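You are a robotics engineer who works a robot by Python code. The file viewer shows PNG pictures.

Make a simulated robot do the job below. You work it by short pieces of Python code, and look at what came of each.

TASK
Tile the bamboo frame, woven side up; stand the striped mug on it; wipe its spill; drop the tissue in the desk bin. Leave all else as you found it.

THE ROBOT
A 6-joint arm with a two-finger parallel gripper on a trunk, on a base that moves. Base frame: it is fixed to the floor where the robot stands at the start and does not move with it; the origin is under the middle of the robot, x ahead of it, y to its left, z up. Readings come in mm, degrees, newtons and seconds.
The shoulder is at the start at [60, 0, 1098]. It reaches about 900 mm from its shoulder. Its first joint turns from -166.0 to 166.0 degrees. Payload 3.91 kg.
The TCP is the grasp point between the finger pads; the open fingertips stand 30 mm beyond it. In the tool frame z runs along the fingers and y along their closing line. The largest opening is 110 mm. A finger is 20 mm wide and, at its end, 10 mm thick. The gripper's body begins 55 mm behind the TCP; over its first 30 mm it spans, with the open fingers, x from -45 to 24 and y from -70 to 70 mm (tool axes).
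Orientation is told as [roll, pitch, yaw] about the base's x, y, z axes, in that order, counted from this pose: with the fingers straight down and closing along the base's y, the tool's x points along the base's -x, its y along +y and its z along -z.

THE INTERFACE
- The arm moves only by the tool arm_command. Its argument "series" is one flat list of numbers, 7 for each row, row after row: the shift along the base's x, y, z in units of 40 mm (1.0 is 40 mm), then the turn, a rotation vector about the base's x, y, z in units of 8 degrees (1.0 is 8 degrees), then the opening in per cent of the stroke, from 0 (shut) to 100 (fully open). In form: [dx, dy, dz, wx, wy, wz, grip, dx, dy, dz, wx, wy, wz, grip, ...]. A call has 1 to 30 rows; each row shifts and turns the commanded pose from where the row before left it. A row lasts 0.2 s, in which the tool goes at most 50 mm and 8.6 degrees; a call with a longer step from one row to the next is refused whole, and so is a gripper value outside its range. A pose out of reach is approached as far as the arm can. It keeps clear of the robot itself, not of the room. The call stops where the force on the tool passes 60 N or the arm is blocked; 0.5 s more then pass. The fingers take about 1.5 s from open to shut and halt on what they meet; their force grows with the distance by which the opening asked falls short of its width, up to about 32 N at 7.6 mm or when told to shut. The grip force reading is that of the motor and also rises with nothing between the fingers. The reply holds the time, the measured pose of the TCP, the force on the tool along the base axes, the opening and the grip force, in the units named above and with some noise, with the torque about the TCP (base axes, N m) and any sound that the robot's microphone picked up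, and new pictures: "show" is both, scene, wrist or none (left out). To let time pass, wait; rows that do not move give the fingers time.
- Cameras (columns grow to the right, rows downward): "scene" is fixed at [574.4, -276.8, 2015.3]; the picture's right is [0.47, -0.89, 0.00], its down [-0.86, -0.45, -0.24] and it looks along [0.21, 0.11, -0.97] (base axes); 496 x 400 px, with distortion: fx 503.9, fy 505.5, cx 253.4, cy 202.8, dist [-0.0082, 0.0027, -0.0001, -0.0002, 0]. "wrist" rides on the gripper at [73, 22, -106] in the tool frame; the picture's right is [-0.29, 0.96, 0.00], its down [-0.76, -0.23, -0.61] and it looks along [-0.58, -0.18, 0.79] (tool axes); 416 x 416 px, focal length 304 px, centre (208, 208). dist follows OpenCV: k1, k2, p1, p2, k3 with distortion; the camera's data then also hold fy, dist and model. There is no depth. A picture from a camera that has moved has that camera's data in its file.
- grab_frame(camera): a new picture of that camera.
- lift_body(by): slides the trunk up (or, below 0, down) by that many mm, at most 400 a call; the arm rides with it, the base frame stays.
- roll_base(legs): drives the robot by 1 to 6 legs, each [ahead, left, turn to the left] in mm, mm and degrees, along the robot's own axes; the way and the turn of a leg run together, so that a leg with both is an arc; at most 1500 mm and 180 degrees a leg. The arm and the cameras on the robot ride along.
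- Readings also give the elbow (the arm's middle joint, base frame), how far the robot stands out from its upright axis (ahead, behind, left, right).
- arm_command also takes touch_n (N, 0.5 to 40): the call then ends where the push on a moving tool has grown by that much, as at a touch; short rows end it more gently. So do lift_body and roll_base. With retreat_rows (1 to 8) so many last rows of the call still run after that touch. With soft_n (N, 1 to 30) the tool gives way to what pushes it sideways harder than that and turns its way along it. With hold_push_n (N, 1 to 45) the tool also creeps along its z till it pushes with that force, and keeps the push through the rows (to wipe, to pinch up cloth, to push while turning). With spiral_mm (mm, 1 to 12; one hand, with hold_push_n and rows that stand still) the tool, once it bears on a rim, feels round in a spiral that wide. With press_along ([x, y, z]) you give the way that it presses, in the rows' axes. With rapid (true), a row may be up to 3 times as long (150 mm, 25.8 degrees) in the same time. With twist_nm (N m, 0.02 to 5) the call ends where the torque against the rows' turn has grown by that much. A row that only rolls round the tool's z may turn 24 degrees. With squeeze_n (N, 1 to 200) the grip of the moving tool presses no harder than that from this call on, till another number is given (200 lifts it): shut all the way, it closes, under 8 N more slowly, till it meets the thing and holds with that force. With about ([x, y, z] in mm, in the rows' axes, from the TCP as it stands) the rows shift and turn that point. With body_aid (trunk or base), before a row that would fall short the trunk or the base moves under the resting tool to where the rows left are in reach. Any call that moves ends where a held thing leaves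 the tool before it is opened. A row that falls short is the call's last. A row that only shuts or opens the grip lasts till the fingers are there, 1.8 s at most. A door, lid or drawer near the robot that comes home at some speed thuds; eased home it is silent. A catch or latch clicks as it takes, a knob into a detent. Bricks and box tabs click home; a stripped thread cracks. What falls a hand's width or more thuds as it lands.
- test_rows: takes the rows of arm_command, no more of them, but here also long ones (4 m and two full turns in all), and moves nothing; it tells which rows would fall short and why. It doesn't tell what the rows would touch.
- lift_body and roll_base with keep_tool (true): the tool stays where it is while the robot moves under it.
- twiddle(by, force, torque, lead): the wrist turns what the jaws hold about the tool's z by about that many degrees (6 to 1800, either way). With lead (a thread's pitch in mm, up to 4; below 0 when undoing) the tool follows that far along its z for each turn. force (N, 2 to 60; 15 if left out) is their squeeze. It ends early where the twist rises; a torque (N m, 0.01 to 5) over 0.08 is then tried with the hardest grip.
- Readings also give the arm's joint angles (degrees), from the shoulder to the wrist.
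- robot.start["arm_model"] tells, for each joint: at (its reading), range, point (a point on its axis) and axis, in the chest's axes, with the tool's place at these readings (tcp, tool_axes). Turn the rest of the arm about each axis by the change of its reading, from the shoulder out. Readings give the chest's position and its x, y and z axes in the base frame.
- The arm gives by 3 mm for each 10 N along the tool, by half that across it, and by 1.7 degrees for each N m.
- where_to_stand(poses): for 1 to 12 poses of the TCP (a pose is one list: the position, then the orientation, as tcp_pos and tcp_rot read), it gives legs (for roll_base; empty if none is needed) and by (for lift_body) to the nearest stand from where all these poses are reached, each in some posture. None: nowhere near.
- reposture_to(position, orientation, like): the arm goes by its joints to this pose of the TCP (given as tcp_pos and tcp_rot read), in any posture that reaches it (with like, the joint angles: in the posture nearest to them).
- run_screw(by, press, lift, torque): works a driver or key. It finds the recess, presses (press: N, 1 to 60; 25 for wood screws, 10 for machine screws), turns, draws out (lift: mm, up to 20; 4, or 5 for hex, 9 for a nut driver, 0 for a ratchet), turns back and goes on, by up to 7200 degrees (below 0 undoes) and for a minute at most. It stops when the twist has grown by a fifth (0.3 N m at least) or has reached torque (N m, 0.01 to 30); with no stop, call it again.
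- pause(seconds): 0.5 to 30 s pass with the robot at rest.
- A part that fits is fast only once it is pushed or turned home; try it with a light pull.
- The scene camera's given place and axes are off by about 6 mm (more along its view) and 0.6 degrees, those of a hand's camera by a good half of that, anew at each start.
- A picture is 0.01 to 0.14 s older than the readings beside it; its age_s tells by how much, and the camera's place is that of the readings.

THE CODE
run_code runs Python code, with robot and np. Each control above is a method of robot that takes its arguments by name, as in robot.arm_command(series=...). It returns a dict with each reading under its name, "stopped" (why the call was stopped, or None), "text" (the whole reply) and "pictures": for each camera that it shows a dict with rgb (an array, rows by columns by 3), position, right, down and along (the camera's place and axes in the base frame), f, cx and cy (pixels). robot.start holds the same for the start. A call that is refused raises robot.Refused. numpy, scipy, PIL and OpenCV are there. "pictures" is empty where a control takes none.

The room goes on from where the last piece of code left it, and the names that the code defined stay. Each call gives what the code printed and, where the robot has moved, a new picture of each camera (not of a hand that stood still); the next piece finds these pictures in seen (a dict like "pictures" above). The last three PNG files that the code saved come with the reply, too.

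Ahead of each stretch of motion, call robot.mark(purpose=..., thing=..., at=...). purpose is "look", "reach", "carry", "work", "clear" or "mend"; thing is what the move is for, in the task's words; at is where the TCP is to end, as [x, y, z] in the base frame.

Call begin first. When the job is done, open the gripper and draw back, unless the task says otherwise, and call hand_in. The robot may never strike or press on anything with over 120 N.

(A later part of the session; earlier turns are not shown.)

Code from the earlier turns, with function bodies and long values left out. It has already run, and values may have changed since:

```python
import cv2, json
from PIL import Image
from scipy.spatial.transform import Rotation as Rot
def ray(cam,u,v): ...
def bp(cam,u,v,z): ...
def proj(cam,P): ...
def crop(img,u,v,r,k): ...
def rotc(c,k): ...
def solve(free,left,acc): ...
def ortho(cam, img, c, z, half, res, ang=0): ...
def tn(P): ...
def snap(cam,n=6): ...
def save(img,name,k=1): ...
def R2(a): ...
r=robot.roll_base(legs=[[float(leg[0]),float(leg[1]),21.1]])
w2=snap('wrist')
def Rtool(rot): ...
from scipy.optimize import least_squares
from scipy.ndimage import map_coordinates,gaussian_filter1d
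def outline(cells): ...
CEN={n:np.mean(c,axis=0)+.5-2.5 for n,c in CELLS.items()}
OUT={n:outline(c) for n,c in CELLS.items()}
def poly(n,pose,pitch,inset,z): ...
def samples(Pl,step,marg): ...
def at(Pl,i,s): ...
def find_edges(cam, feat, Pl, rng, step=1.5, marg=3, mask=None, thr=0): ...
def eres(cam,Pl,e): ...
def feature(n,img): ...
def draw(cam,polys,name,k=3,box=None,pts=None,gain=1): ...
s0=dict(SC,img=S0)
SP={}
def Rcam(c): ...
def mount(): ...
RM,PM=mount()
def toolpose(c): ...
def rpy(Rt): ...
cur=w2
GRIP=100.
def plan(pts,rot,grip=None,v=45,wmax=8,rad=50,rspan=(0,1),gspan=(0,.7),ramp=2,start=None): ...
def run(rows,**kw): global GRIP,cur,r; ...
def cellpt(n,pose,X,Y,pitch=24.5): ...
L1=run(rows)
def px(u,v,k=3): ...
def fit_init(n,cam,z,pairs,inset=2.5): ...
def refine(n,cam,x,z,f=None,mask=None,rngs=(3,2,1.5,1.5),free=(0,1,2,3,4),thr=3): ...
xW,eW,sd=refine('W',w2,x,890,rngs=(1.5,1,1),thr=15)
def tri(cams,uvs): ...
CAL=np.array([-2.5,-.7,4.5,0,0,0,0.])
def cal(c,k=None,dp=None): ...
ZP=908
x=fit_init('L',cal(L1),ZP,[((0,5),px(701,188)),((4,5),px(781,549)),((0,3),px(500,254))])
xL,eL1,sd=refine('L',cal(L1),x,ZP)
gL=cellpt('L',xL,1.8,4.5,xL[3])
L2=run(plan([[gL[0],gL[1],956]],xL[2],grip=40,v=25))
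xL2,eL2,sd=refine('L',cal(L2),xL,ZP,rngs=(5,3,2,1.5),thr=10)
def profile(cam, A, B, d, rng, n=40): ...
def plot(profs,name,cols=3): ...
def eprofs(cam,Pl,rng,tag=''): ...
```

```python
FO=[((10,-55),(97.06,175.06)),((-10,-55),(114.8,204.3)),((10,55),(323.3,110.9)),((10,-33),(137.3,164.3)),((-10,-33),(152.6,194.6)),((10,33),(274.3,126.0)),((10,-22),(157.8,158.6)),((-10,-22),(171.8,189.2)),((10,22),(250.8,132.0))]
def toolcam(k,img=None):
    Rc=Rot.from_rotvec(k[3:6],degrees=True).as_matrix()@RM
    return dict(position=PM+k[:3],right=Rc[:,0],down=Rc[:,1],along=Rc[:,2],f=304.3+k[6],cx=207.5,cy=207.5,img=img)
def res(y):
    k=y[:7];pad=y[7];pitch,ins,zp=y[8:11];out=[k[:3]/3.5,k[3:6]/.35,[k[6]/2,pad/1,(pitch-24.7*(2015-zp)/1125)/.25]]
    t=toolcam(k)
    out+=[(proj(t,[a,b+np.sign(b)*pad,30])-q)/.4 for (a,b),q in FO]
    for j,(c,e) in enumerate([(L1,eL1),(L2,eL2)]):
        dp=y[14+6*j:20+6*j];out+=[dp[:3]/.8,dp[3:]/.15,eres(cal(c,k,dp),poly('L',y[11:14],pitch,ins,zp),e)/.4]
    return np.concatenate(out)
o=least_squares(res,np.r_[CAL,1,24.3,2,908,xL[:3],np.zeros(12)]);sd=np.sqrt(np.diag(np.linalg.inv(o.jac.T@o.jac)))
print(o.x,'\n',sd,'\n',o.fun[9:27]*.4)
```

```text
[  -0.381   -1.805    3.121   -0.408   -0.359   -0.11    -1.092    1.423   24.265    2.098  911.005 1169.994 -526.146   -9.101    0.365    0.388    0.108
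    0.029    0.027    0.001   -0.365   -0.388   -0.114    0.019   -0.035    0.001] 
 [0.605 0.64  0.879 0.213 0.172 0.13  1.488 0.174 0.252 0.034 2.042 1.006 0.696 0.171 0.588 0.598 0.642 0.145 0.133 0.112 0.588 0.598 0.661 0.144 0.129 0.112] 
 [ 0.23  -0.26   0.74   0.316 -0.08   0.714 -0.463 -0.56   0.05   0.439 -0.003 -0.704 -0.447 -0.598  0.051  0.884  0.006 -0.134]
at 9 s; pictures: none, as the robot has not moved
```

```python
CAL=o.x[:7].copy();ZP=911;PITCH=24.27;INS=2.08
xL2,eL2,sd=refine('L',cal(L2),np.r_[o.x[11:14],PITCH,INS],ZP,thr=10);print(xL2,sd)
gL=cellpt('L',xL2,1.8,4.5,xL2[3]);print(gL)
rows=plan([[gL[0],gL[1],936]],xL2[2],v=5,ramp=1)
rows=np.vstack([rows]+[[0,0,-.8/40,0,0,0,40]]*16)
L3=run(rows,touch_n=3);print(r['text'])
save(L3['img'],'w.png',3)
```

```text
[1170.371 -525.8     -9.099   24.258    2.072] 0.07548268316045244
[1173.533 -521.393]
rows 21 stop stopped in row 15: the force on the tool changed by as much as was asked; the commanded pose now lies on the row's line, as far along as the tool got | cam-tcp [1173.05 -522.44  928.48] [ 0.17  0.32 -8.76] | read [1173.9, -524.0, 928.9] [0.2, 0.2, -8.7] F [-0.1, -0.5, 0.2] M [-0.01, 0.03, -0.02] w 44.3 0.0 J [24.4, 68.5, 0.0, 37.8, 0.2, 73.8, 4.8] {"joints allow a turn about the tool's z of": [160.0, -170.0], 'stopped in row 15': "the force on the tool changed by as much as was asked; the commanded pose now lies on the row's line, as far along as the tool got"}
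time_s: 13.1
tcp_pos: [1173.9, -524.0, 928.9]
tcp_rot: [0.2, 0.2, -8.7]
wrist_force: [-0.1, -0.5, 0.2]
moment: [-0.01, 0.03, -0.02]
width: 44.3
finger_force: 0.0
joint angles: [24.4, 68.5, 0.0, 37.8, 0.2, 73.8, 4.8]
elbow: [859.3, -502.2, 1262.0]
joints allow a turn about the tool's z of: [160.0, -170.0]
trunk travel left (down, up): [-538.0, 52.0]
robot x, y, heading: [479.2, -497.2, 20.3]
stands out: [697.0, 296.0, 296.0, 325.0]
chest position: [476.8, -500.9, 1098.5]
chest axes: [[0.9362, 0.3515, -0.0012], [-0.3515, 0.9362, 0.0002], [0.0012, 0.0002, 1.0]]
stopped in row 15: the force on the tool changed by as much as was asked; the commanded pose now lies on the row's line, as far along as the tool got
at 13 s; pictures: scene, wrist, w.png
```

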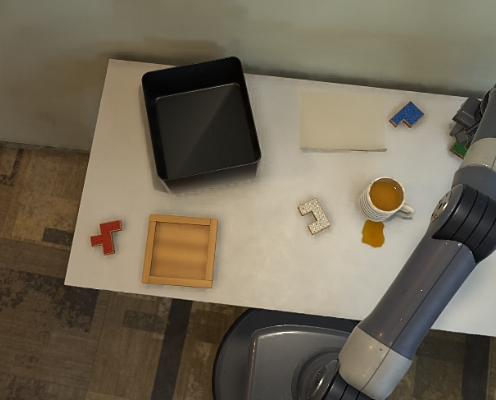

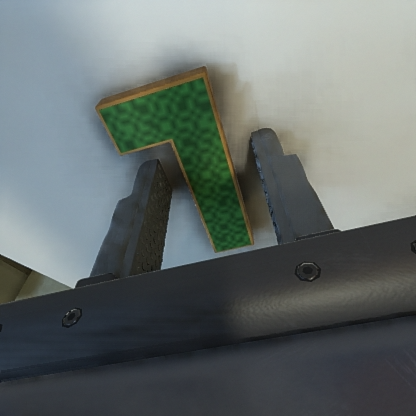

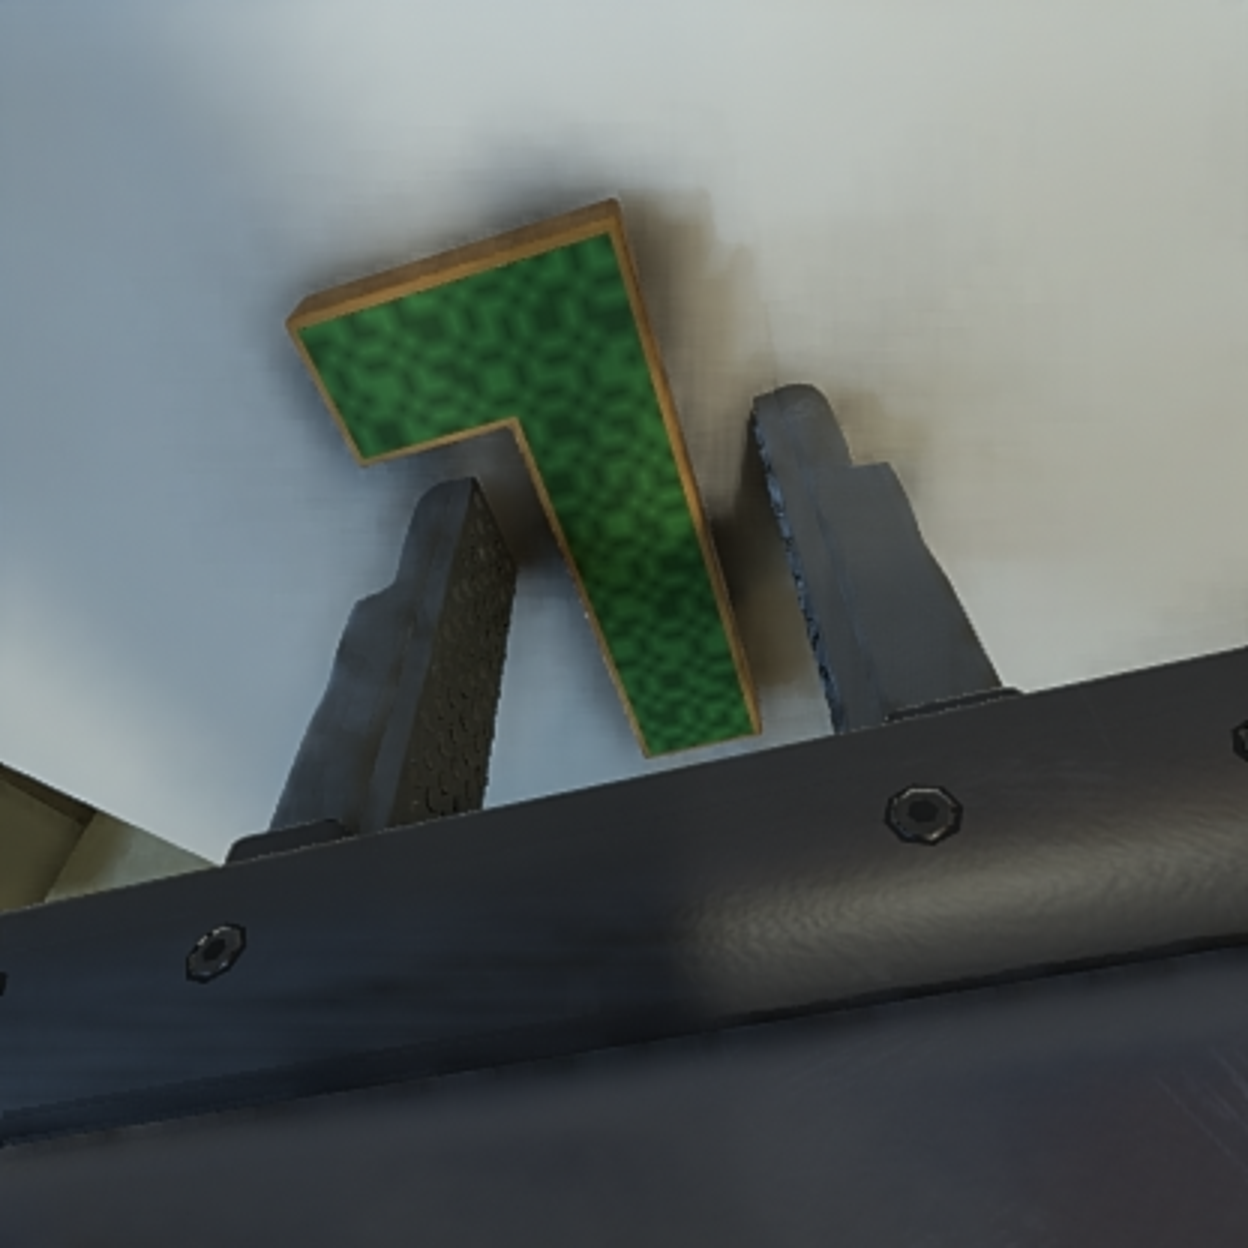

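```python
xL3,eL3,sd=refine('L',cal(L3),xL2,ZP,rngs=(5,3,2,1.5),thr=10);print(xL3,sd)
def ztop(c,x,z,pitch): return c['position'][2]-(c['position'][2]-z)*pitch/x[3]
zt=ztop(cal(L3),xL3,ZP,PITCH);print('top',zt,'above tips',zt-(toolpose(L3)[0][2]-30))
gL=cellpt('L',xL3,1.8,4.5,xL3[3]);print(gL)
plot(eprofs(cal(L3),poly('L',xL3,xL3[3],0,ZP),(-5,6,.05),'L3'),'a.png')
P,_=toolpose(cur)
rows=plan([[gL[0],gL[1],P[2]+5.5]],xL3[2],v=10,ramp=1,grip=30)
rows=np.vstack([rows,[0,0,0,0,0,0,0],[0,0,0,0,0,0,0]])
L4=run(rows,squeeze_n=15)
xL4,eL4,sd=refine('L',cal(L4),xL3,ZP,rngs=(5,3,2,1.5),thr=10);print(xL4,sd)
zt=ztop(cal(L4),xL4,ZP,PITCH);print('top',zt,'above tips',zt-(toolpose(L4)[0][2]-30))
draw(cal(L4),[poly('L',xL4,xL4[3],xL4[4],ZP)],'w.png',5,(80,30,320,270));
```

```text
[1168.175 -526.462   -9.023   23.978    2.055] 0.08137534108441803
top 909.5268464784535 above tips 11.046327847661018
[1171.295 -522.102]
rows 3 stop None | cam-tcp [1171.2  -521.61  934.97] [-0.02 -0.08 -9.19] | read [1170.2, -520.8, 935.2] [-0.1, -0.2, -9.1] F [-0.6, 0.6, 1.1] M [-0.02, -0.02, -0.04] w 22.8 12.9 J [24.2, 67.4, 0.0, 39.1, -0.1, 73.3, 5.6] {'mean force': [-0.01, -0.29, 0.93], "joints allow a turn about the tool's z of": [160.0, -170.0]}
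[1169.159 -525.876   -9.091   24.057    2.049] 0.18235035463237306
top 909.8746267582682 above tips 4.908995549974634
at 15 s; pictures: scene, wrist, a.png, w.png
```

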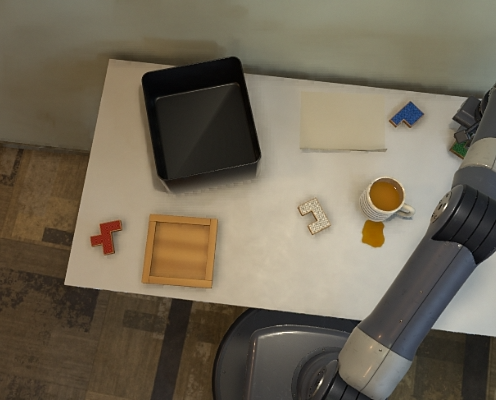

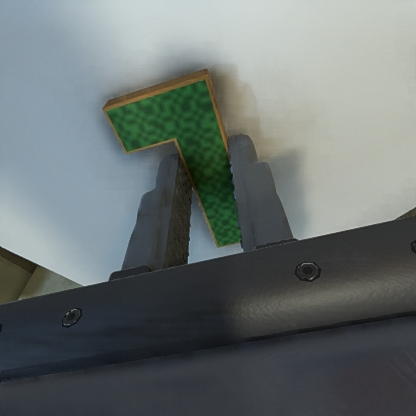

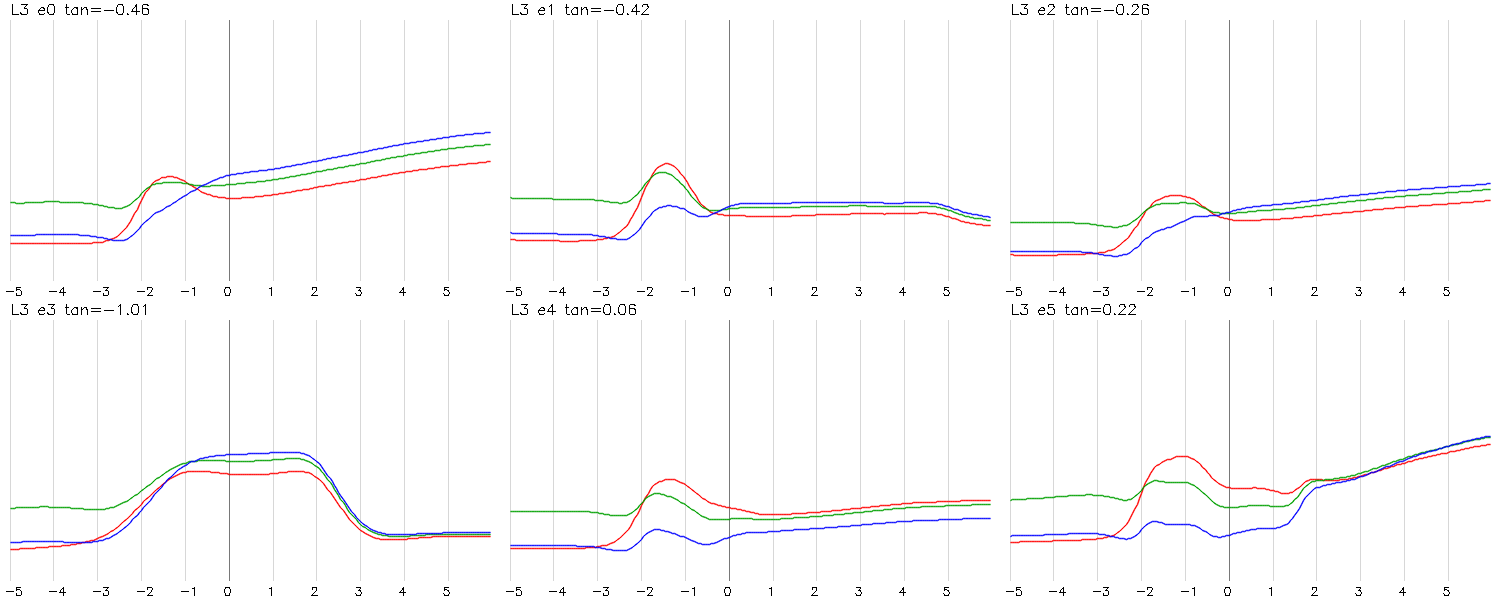

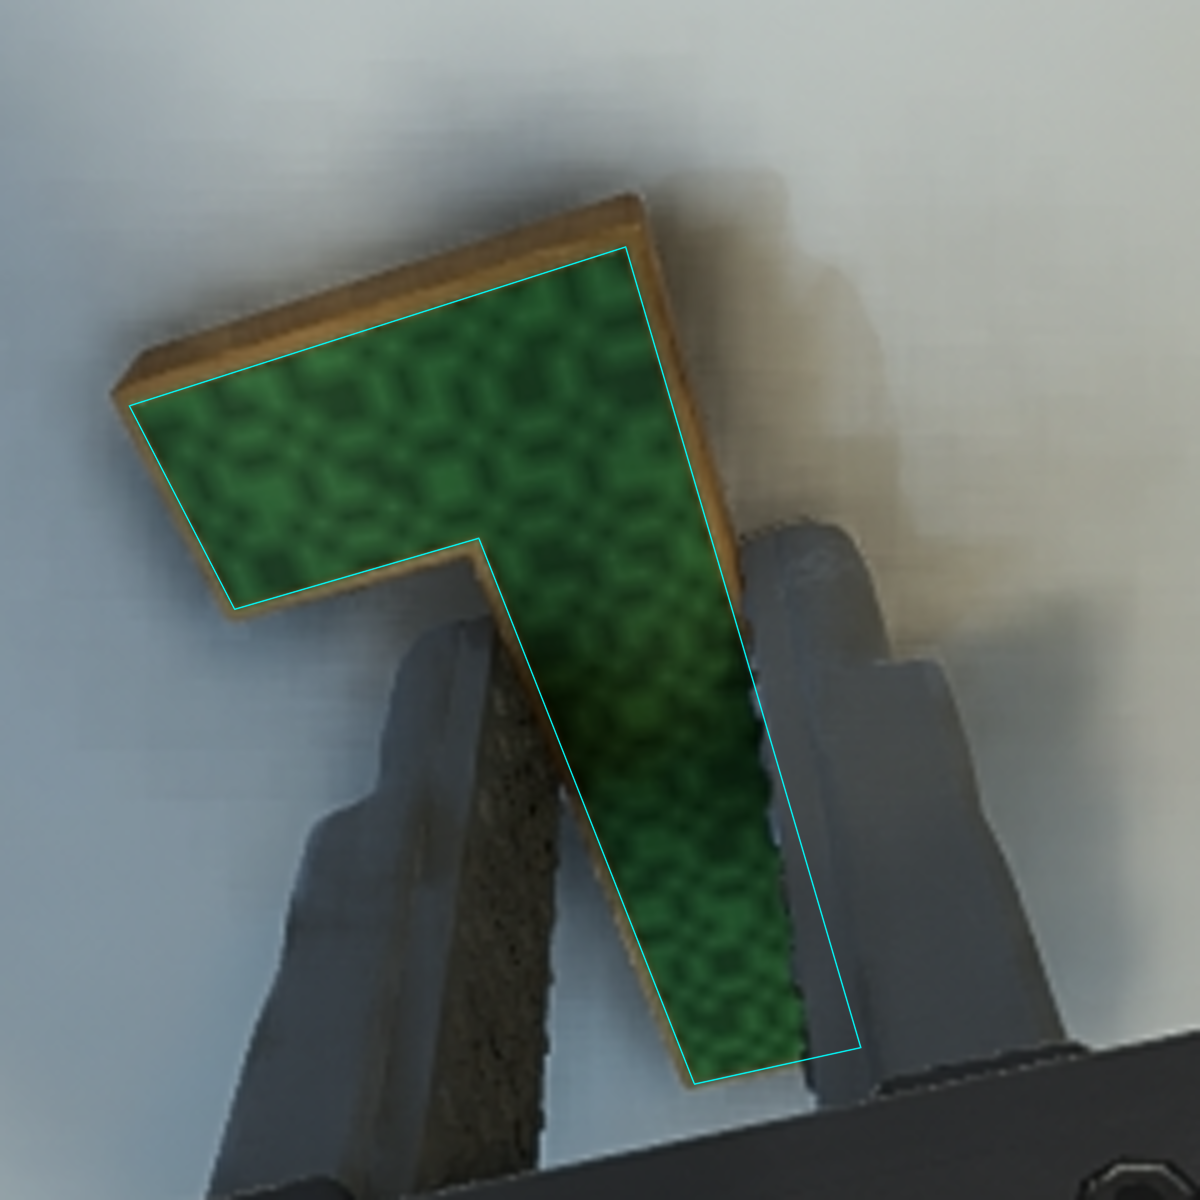

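```python
FR=np.array([632,-66,23.1])
def fpt(X,Y,z=None,F=None):
    F=FR if F is None else F
    q=F[:2]+R2(np.radians(F[2]))@[X,Y];return q if z is None else np.r_[q,z]
robot.mark(purpose='carry',thing='green L tile',at=fpt(-17,48.5,940).tolist())
P,_=toolpose(cur)
rows=plan([[P[0]-5,P[1],1065],[800,-270,1065],fpt(-17,5,1000)],FR[2],rad=90,rspan=(.1,.95))
print(robot.test_rows(series=rows.ravel().tolist())['text'])
L5=run(rows);save(L5['img'],'w.png',3)
```

```text
every row is in reach
rows 21 stop None | cam-tcp [613.75 -68.97 998.67] [-0.07 -0.15 23.11] | read [614.8, -68.1, 999.8] [-0.2, -0.1, 23.1] F [0.2, -0.5, -0.4] M [-0.02, 0.04, 0.02] w 22.4 15.2 J [-58.2, 31.3, 0.0, 94.3, -0.3, 54.4, 55.8] {"joints allow a turn about the tool's z of": [110.0, -220.0]}
at 20 s; pictures: scene, wrist, w.png
```

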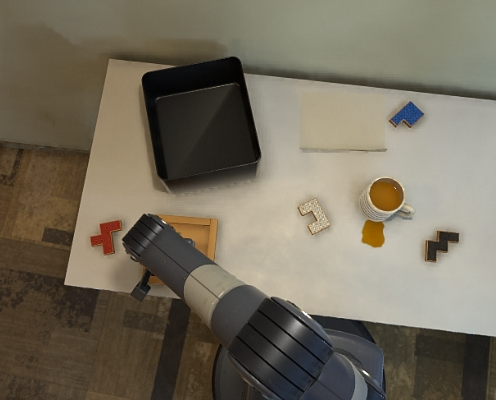

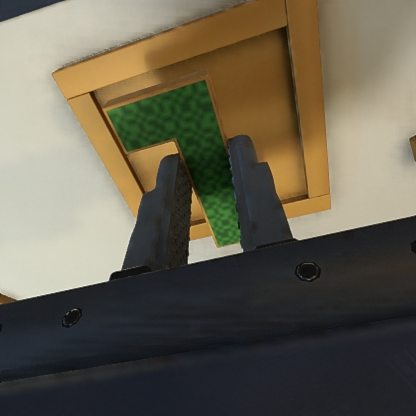

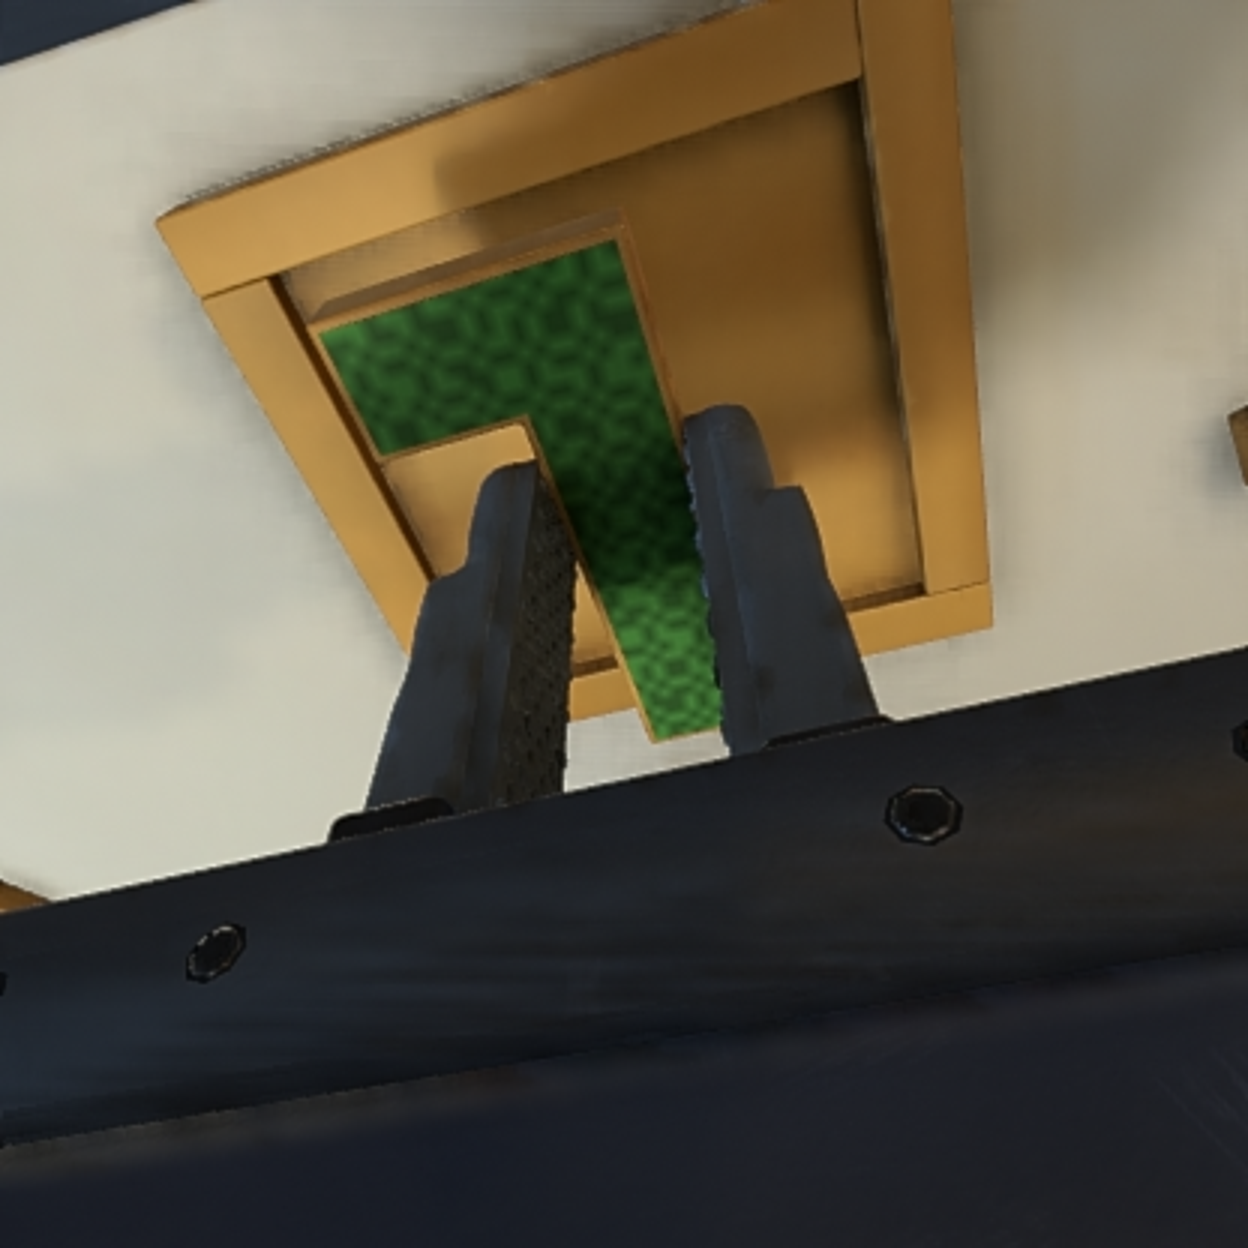

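```python
def sq(F,h,z): return np.array([fpt(a*h,b*h,z,np.array(F[:3])) for a,b in[(-1,-1),(1,-1),(1,1),(-1,1)]])
def handmask(w,grow=3):
    t=toolcam(CAL);m=np.zeros((416,416),np.uint8);h=w/2+.5
    for sg in(-1,1):
        for (z0,z1,th) in[(30.5,13,12),(14,-60,18)]:
            P=np.array([[x,sg*y,z] for x in(-10.5,10.5) for y in(h,h+th) for z in(z0,z1)])
            cv2.fillConvexPoly(m,cv2.convexHull(proj(t,P).round().astype(np.int32)),1)
    cv2.fillConvexPoly(m,np.array([[0,302],[415,214],[415,415],[0,415]]),1)
    return cv2.dilate(m,np.ones((2*grow+1,)*2,np.uint8))>0
def keep(e,ok): return {k:v[ok] for k,v in e.items()}
def facing(cam,Pl,e):
    t=Pl[(e['i']+1)%len(Pl)]-Pl[e['i']];t/=np.linalg.norm(t,axis=1)[:,None];v=cam['position']-at(Pl,e['i'],e['s'])
    return (t[:,1]*v[:,0]-t[:,0]*v[:,1])/v[:,2]
def polymask(cam,Pls,grow=2):
    m=np.zeros(cam['img'].shape[:2],np.uint8)
    for Pl in Pls: cv2.fillPoly(m,[proj(cam,Pl).round().astype(np.int32)],1)
    return cv2.dilate(m,np.ones((2*grow+1,)*2,np.uint8))>0
def fit_frame(cam,x,z,mask,rngs=(4,2,1.5,1.5),free=(0,1,2,3,4),inner=True):
    x=np.array(x,float);free=list(free);img=cam['img']
    def full(y): xx=x.copy();xx[free]=y;return xx
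    for rng in rngs:
        eo=find_edges(cam,img[...,2],sq(x,x[3],z),rng,step=2,mask=mask,thr=8);eo=keep(eo,facing(cam,sq(x,x[3],z),eo)<0)
        ei=find_edges(cam,img.mean(2),sq(x,x[4],z),rng,step=2,mask=mask,thr=4 if inner else 1e5)
        def rr(y):
            q=full(y);return np.r_[eres(cam,sq(q,q[3],z),eo),eres(cam,sq(q,q[4],z),ei)]
        o=least_squares(rr,x[free],loss='soft_l1',f_scale=.2);x=full(o.x)
    return x,eo,ei,np.std(o.fun)
def in_tool(c,Pl): return (Pl-c['P'])@c['Rt']
def to_world(c,Q): return Q@c['Rt'].T+c['P']
c4=cal(L4);xL4,_,_=refine('L',c4,xL4,909.9,mask=handmask(22.8),thr=8);HELD=in_tool(c4,poly('L',xL4,xL4[3],0,909.9))
c5=cal(L5);ZR=911
B=np.array([bp(c5,*px(*q),ZR) for q in[(157,220),(993,626),(860,78),(270,276),(924,594)]]);print(B)
x=np.r_[(B[0]+B[1])[:2]/2,23.1,np.linalg.norm(B[0]-B[1])/8**.5,np.linalg.norm(B[3]-B[4])/8**.5]
hw=to_world(c5,HELD);m=handmask(22.8)|polymask(c5,[hw,hw-[0,0,11]])
xF,eo5,ei5,sd=fit_frame(c5,x,ZR,m);print(xF,sd)
draw(c5,[sq(xF,xF[3],ZR),sq(xF,xF[4],ZR),hw],'a.png',4,(30,0,360,270),pts=np.r_[eo5['q'],ei5['q']])
pr=[('left in',profile(c5,fpt(-55,xF[4],ZR,xF),fpt(55,xF[4],ZR,xF),np.r_[R2(np.radians(xF[2]))@[0,1],0],(-9,4,.05))),
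('right in',profile(c5,fpt(-60,-xF[4],ZR,xF),fpt(-45,-xF[4],ZR,xF),np.r_[R2(np.radians(xF[2]))@[0,-1],0],(-9,4,.05))),
('far in',profile(c5,fpt(xF[4],38,ZR,xF),fpt(xF[4],58,ZR,xF),np.r_[R2(np.radians(xF[2]))@[1,0],0],(-9,4,.05))),
('near in',profile(c5,fpt(-xF[4],-55,ZR,xF),fpt(-xF[4],58,ZR,xF),np.r_[R2(np.radians(xF[2]))@[-1,0],0],(-9,4,.05))),
('near out',profile(c5,fpt(-xF[3],-70,ZR,xF),fpt(-xF[3],30,ZR,xF),np.r_[R2(np.radians(xF[2]))@[-1,0],0],(-5,5,.05)))]
plot(pr,'b.png');print(R2(-np.radians(xF[2]))@(c5['position'][:2]-xF[:2]),c5['position'][2]-ZR)
xs,_,_,sd=fit_frame(s0,[640.4,-59.5,23.1,76,61],ZR,None,rngs=(2,1.5,1));print('scene',xs,sd)
```

```text
[[ 596.23  -163.425  911.   ]
 [ 676.952   37.289  911.   ]
 [ 557.39   -32.312  911.   ]
 [ 604.784 -142.749  911.   ]
 [ 668.63    15.577  911.   ]]
[636.758 -63.641  23.2    76.889  61.032] 0.20958443444437314
[-95.754  24.318] 190.58165528491986
scene [641.754 -57.765  23.447  76.931  61.27 ] 0.1860007310908845
at 20 s; pictures: a.png, b.png
```

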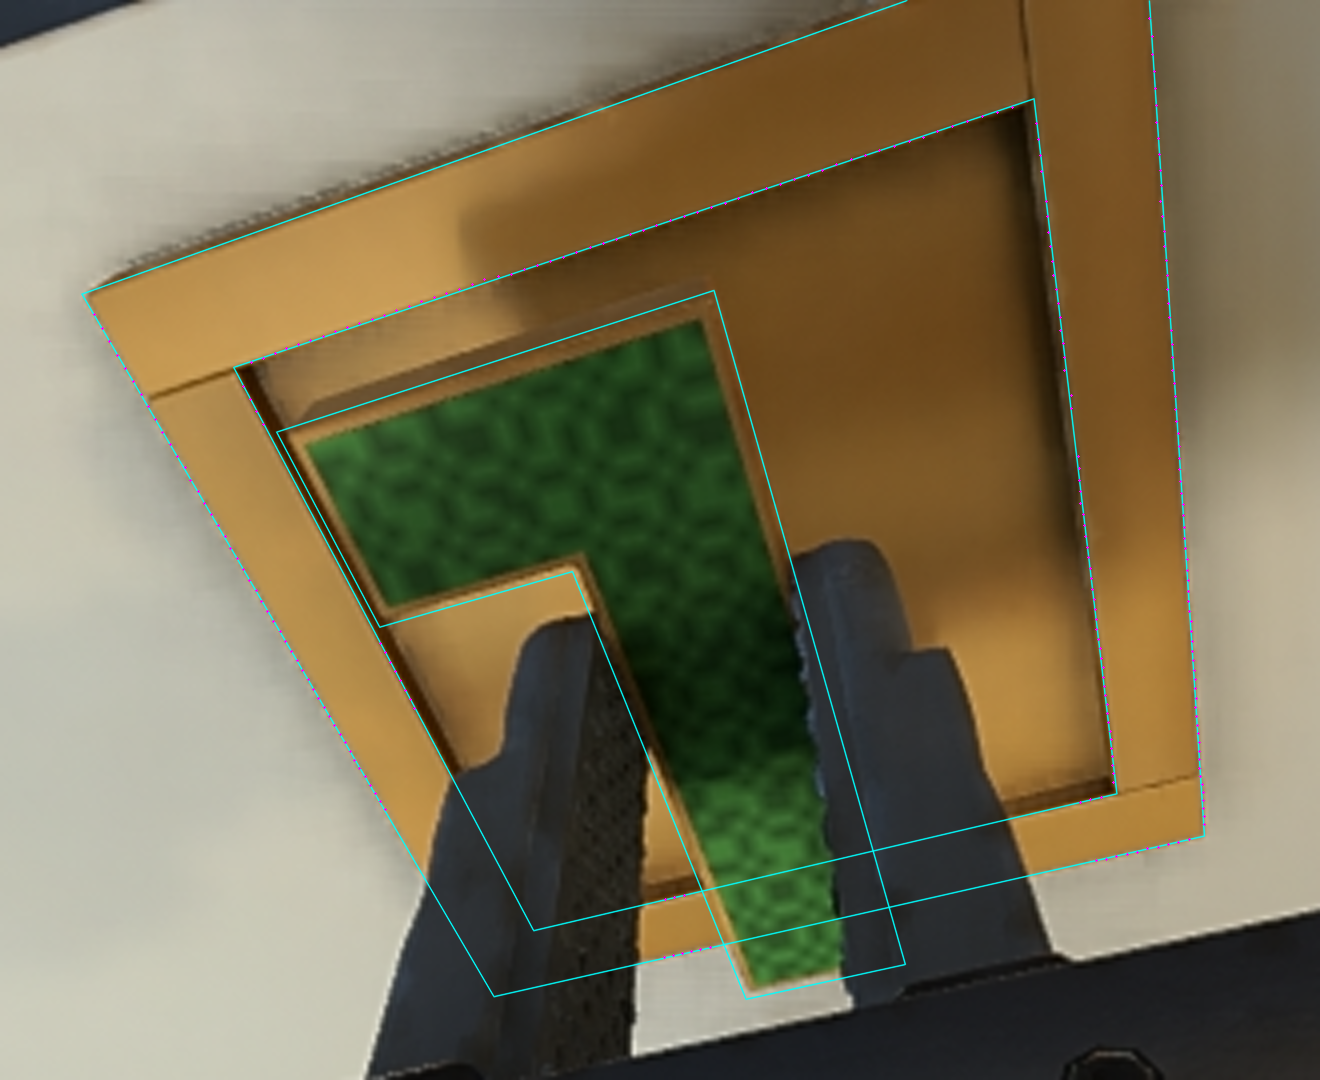

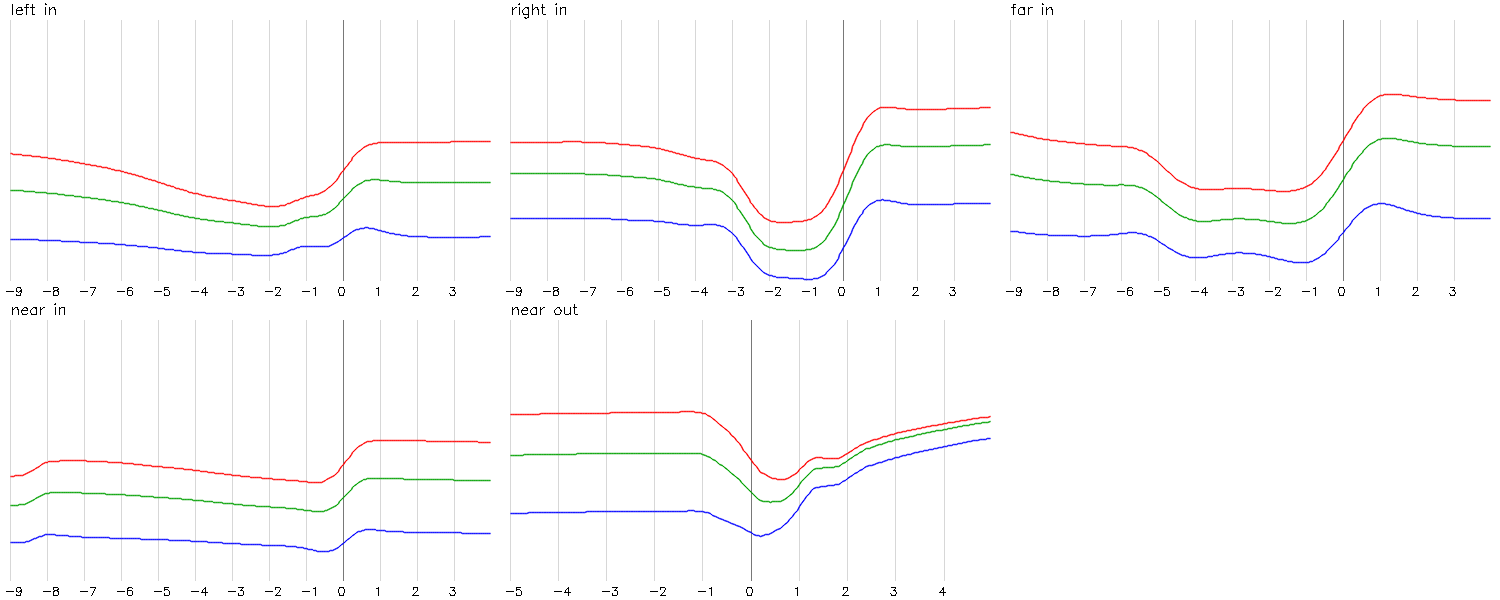

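```python
ZR=910.3
xF,eo5,ei5,sd=fit_frame(c5,xF,ZR,m);print(xF);FR=xF[:3].copy();HO,HI=xF[3:]
def held_pose(c,n,Q):
    # world pose of the held tile (centroid x,y,yaw) and top z from its outline in tool axes
    Wp=to_world(c,Q);o=least_squares(lambda x:(poly(n,x,PITCH,0,0)[:,:2]-Wp[:,:2]).ravel(),[*Wp.mean(0)[:2],FR[2]])
    return o.x,Wp[:,2].mean()
def tcp_for(c,n,xp,F,off=(0,0,0)):
    tgt=fpt(*(CEN[n]*PITCH+off[:2]),F=F);dy=(F[2]+off[2]-xp[2]+180)%360-180
    return tgt+R2(np.radians(dy))@(c['P'][:2]-xp[:2]),rpy(c['Rt'])[2]+dy
def rel(n,xp,F): return np.r_[R2(-np.radians(F[2]))@(xp[:2]-F[:2])-CEN[n]*PITCH,xp[2]-F[2]]
xp,zp=held_pose(c5,'L',HELD)
xp2,_,sd=refine('L',c5,np.r_[xp,PITCH,INS],zp,mask=handmask(22.8),thr=8);print(xp,xp2,sd)
t,yw=tcp_for(c5,'L',xp2,FR,(-.4,.4,0));print(t,yw)
L6=run(plan([[*(t*.85+.15*c5['P'][:2]),965],[*t,949.5]],yw,v=25))
c6=cal(L6)
xp,zp=held_pose(c6,'L',HELD)
xp6,e6,sd=refine('L',c6,np.r_[xp,PITCH,INS],zp,mask=handmask(22.8),thr=8);print(xp,xp6,sd,zp)
hw=to_world(c6,HELD);m=handmask(22.8)|polymask(c6,[hw,hw-[0,0,11]],1)
xF6,eo6,ei6,sd=fit_frame(c6,xF,ZR,m,rngs=(5,3,2,1.5));print(xF6,sd,rel('L',xp6,xF6))
draw(c6,[sq(xF6,xF6[3],ZR),sq(xF6,xF6[4],ZR)],'a.png',4,(0,0,330,300),pts=np.r_[eo6['q'],ei6['q'],e6['q']]);
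```

```text
[637.121 -63.587  23.202  77.169  61.259]
[614.972 -73.622  23.235] [615.072 -73.586  23.232  24.303   2.069] 0.109476664608024
[600.223 -26.254] 23.081203812412312
rows 5 stop None | cam-tcp [601.06 -25.13 949.65] [ 0.1   0.13 23.08] | read [600.1, -25.8, 949.8] [-0.1, 0.0, 23.1] F [-0.2, 0.0, -0.2] M [0.0, -0.04, 0.01] w 22.4 15.7 J [-60.8, 41.3, 0.0, 87.9, 0.0, 50.7, 58.2] {"joints allow a turn about the tool's z of": [110.0, -230.0]}
[602.141 -29.764  23.205] [602.093 -29.78   23.283  24.156   1.985] 0.10184557725200397 924.5681672547535
[637.994 -63.958  23.094  77.057  61.367] 0.2160883636249262 [-0.202  1.835  0.189]
at 22 s; pictures: scene, wrist, a.png
```

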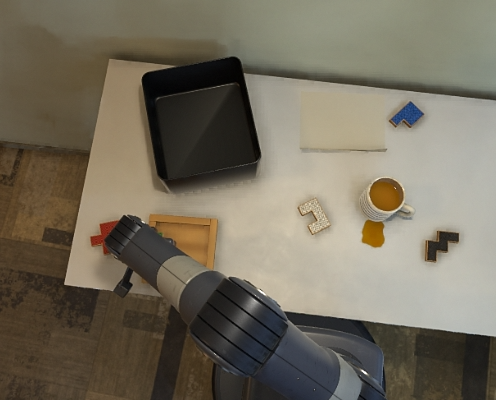

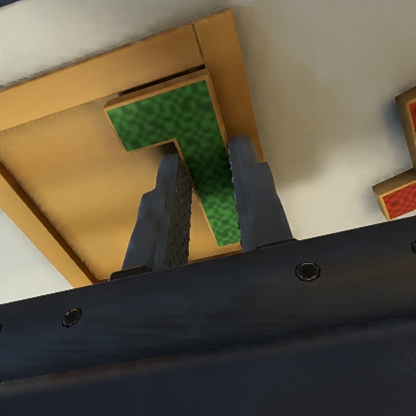

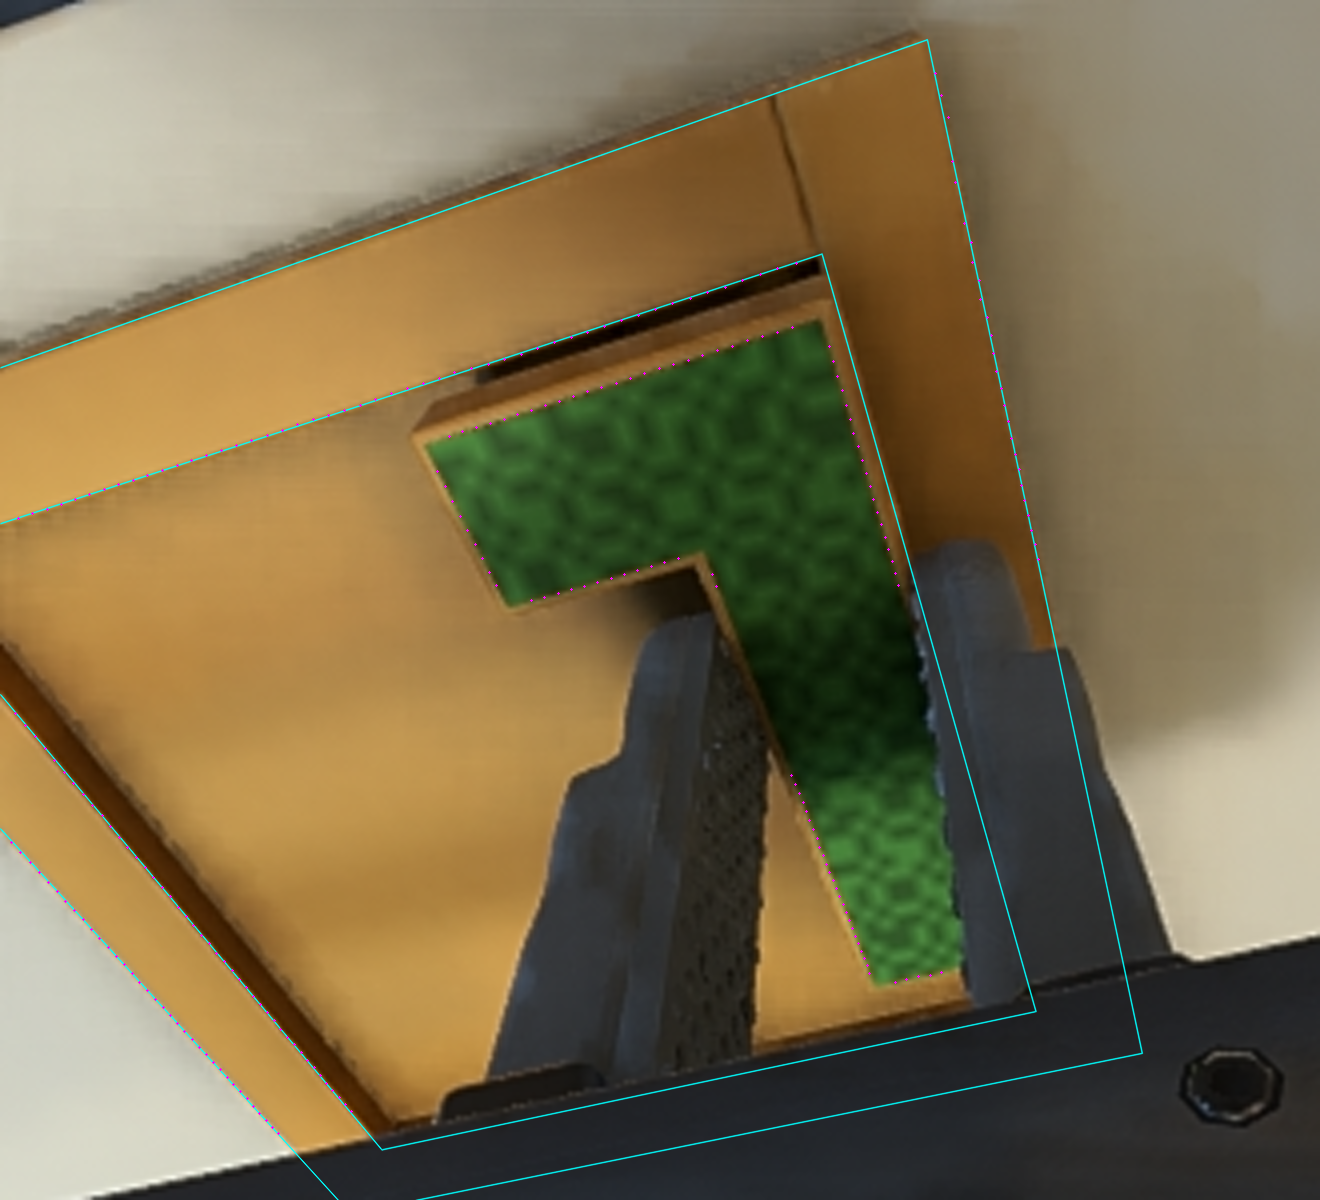

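```python
PLACED={}
def measure(c0,n,Q,w,show=True,thr=6):
    c=cal(c0);hm=handmask(w)
    xp,zp=held_pose(c,n,Q)
    x1,e,sd=refine(n,c,np.r_[xp,PITCH,INS],zp,mask=hm,thr=thr,rngs=(2,1.5,1.2))
    hw=poly(n,x1,x1[3],0,zp);m=hm|polymask(c,[hw,hw-[0,0,5],hw-[0,0,11]],1)
    xf,eo,ei,sd2=fit_frame(c,np.r_[FR,HO,HI],ZR,m,rngs=(5,3,2,1.5))
    print('tile',x1,round(sd,2),'slip',x1[:3]-xp,'ztop',round(zp,1),'\nframe',xf,round(sd2,2),'REL',rel(n,x1,xf))
    if show: draw(c,[sq(xf,xf[3],ZR),sq(xf,xf[4],ZR)],'a.png',3,(0,0,416,300),pts=np.r_[eo['q'],ei['q'],e['q']])
    return c,x1,xf
def step(dxy,dz,dyaw=0,g=None): return [dxy[0]/40,dxy[1]/40,dz/40,0,0,dyaw/8,GRIP if g is None else g]
t,yw=tcp_for(c6,'L',xp6,xF6,(-.35,.35,0));d=t-c6['P'][:2];print(d)
L7=run([step(d,-2,yw-rpy(c6['Rt'])[2])],touch_n=3)
c7,xp7,xF7=measure(L7,'L',HELD,22.8)
```

```text
[ 0.461 -1.421]
rows 1 stop None | cam-tcp [602.19 -26.55 947.54] [ 0.1   0.06 23.03] | read [600.9, -24.9, 948.1] [0.0, -0.1, 23.1] F [-0.9, -0.2, -0.5] M [0.01, 0.01, 0.03] w 22.4 15.4 J [-60.7, 41.3, 0.0, 88.3, 0.0, 50.2, 58.1] {"joints allow a turn about the tool's z of": [110.0, -230.0]}
tile [603.269 -31.185  23.202  24.184   2.006] 0.1 slip [-0.023 -0.008  0.053] ztop 922.5 
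frame [638.653 -64.223  23.009  77.326  61.569] 0.21 REL [-0.239  0.555  0.193]
at 22 s; pictures: scene, wrist, a.png
```

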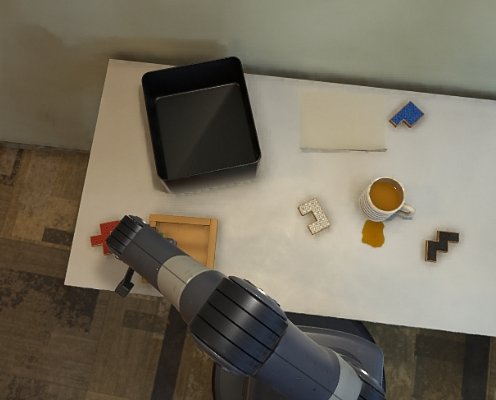

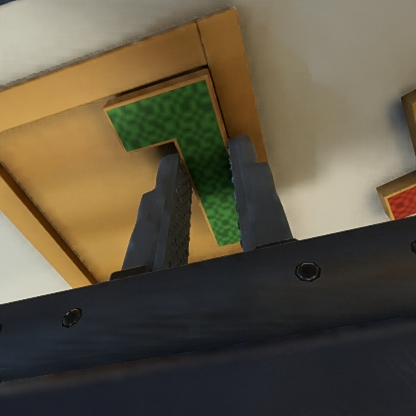

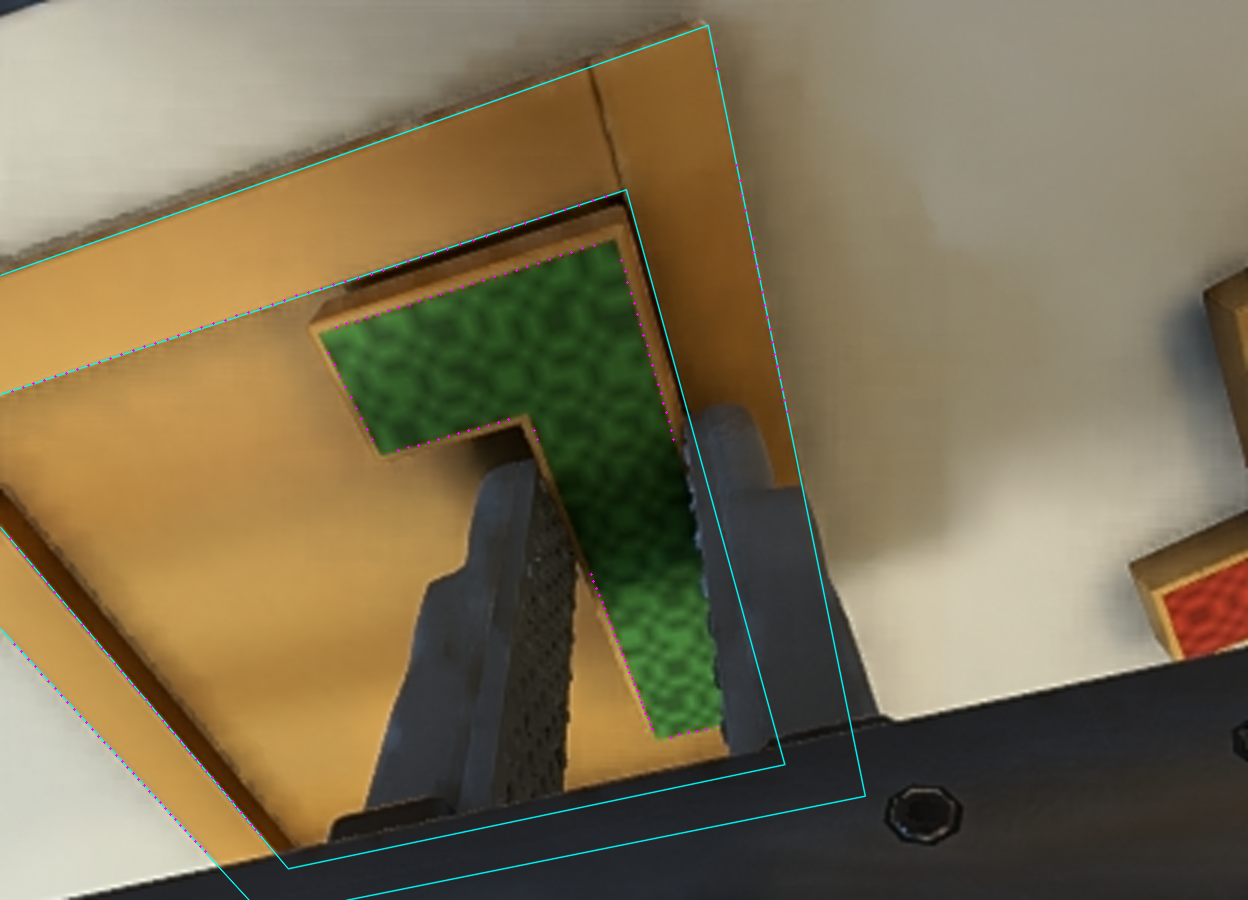

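```python
t,yw=tcp_for(c7,'L',xp7,xF7,(-.35,.35,0.05));d=t-c7['P'][:2];print(d)
L8=run([step(d,-1,yw-rpy(c7['Rt'])[2])]+[step((0,0),-1)]*10,touch_n=3)
c8,xp8,xF8=measure(L8,'L',HELD,22.8)
```

```text
[-0.01  -0.229]
rows 11 stop stopped in row 10: the force on the tool changed by as much as was asked; the commanded pose now lies on the row's line, as far along as the tool got | cam-tcp [601.95 -27.79 942.5 ] [ 0.13  0.01 23.08] | read [602.5, -27.0, 941.9] [-0.1, 0.0, 23.1] F [0.1, -0.2, 0.1] M [0.01, 0.04, 0.0] w 22.4 15.9 J [-60.7, 41.9, 0.0, 88.6, 0.0, 49.3, 58.1] {"joints allow a turn about the tool's z of": [110.0, -230.0], 'stopped in row 10': "the force on the tool changed by as much as was asked; the commanded pose now lies on the row's line, as far along as the tool got"}
tile [603.06  -32.395  23.244  24.201   2.017] 0.1 slip [-0.011  0.001  0.039] ztop 917.4 
frame [639.288 -64.63   23.194  77.947  61.957] 0.21 REL [-1.188  0.212  0.05 ]
at 25 s; pictures: scene, wrist, a.png
```

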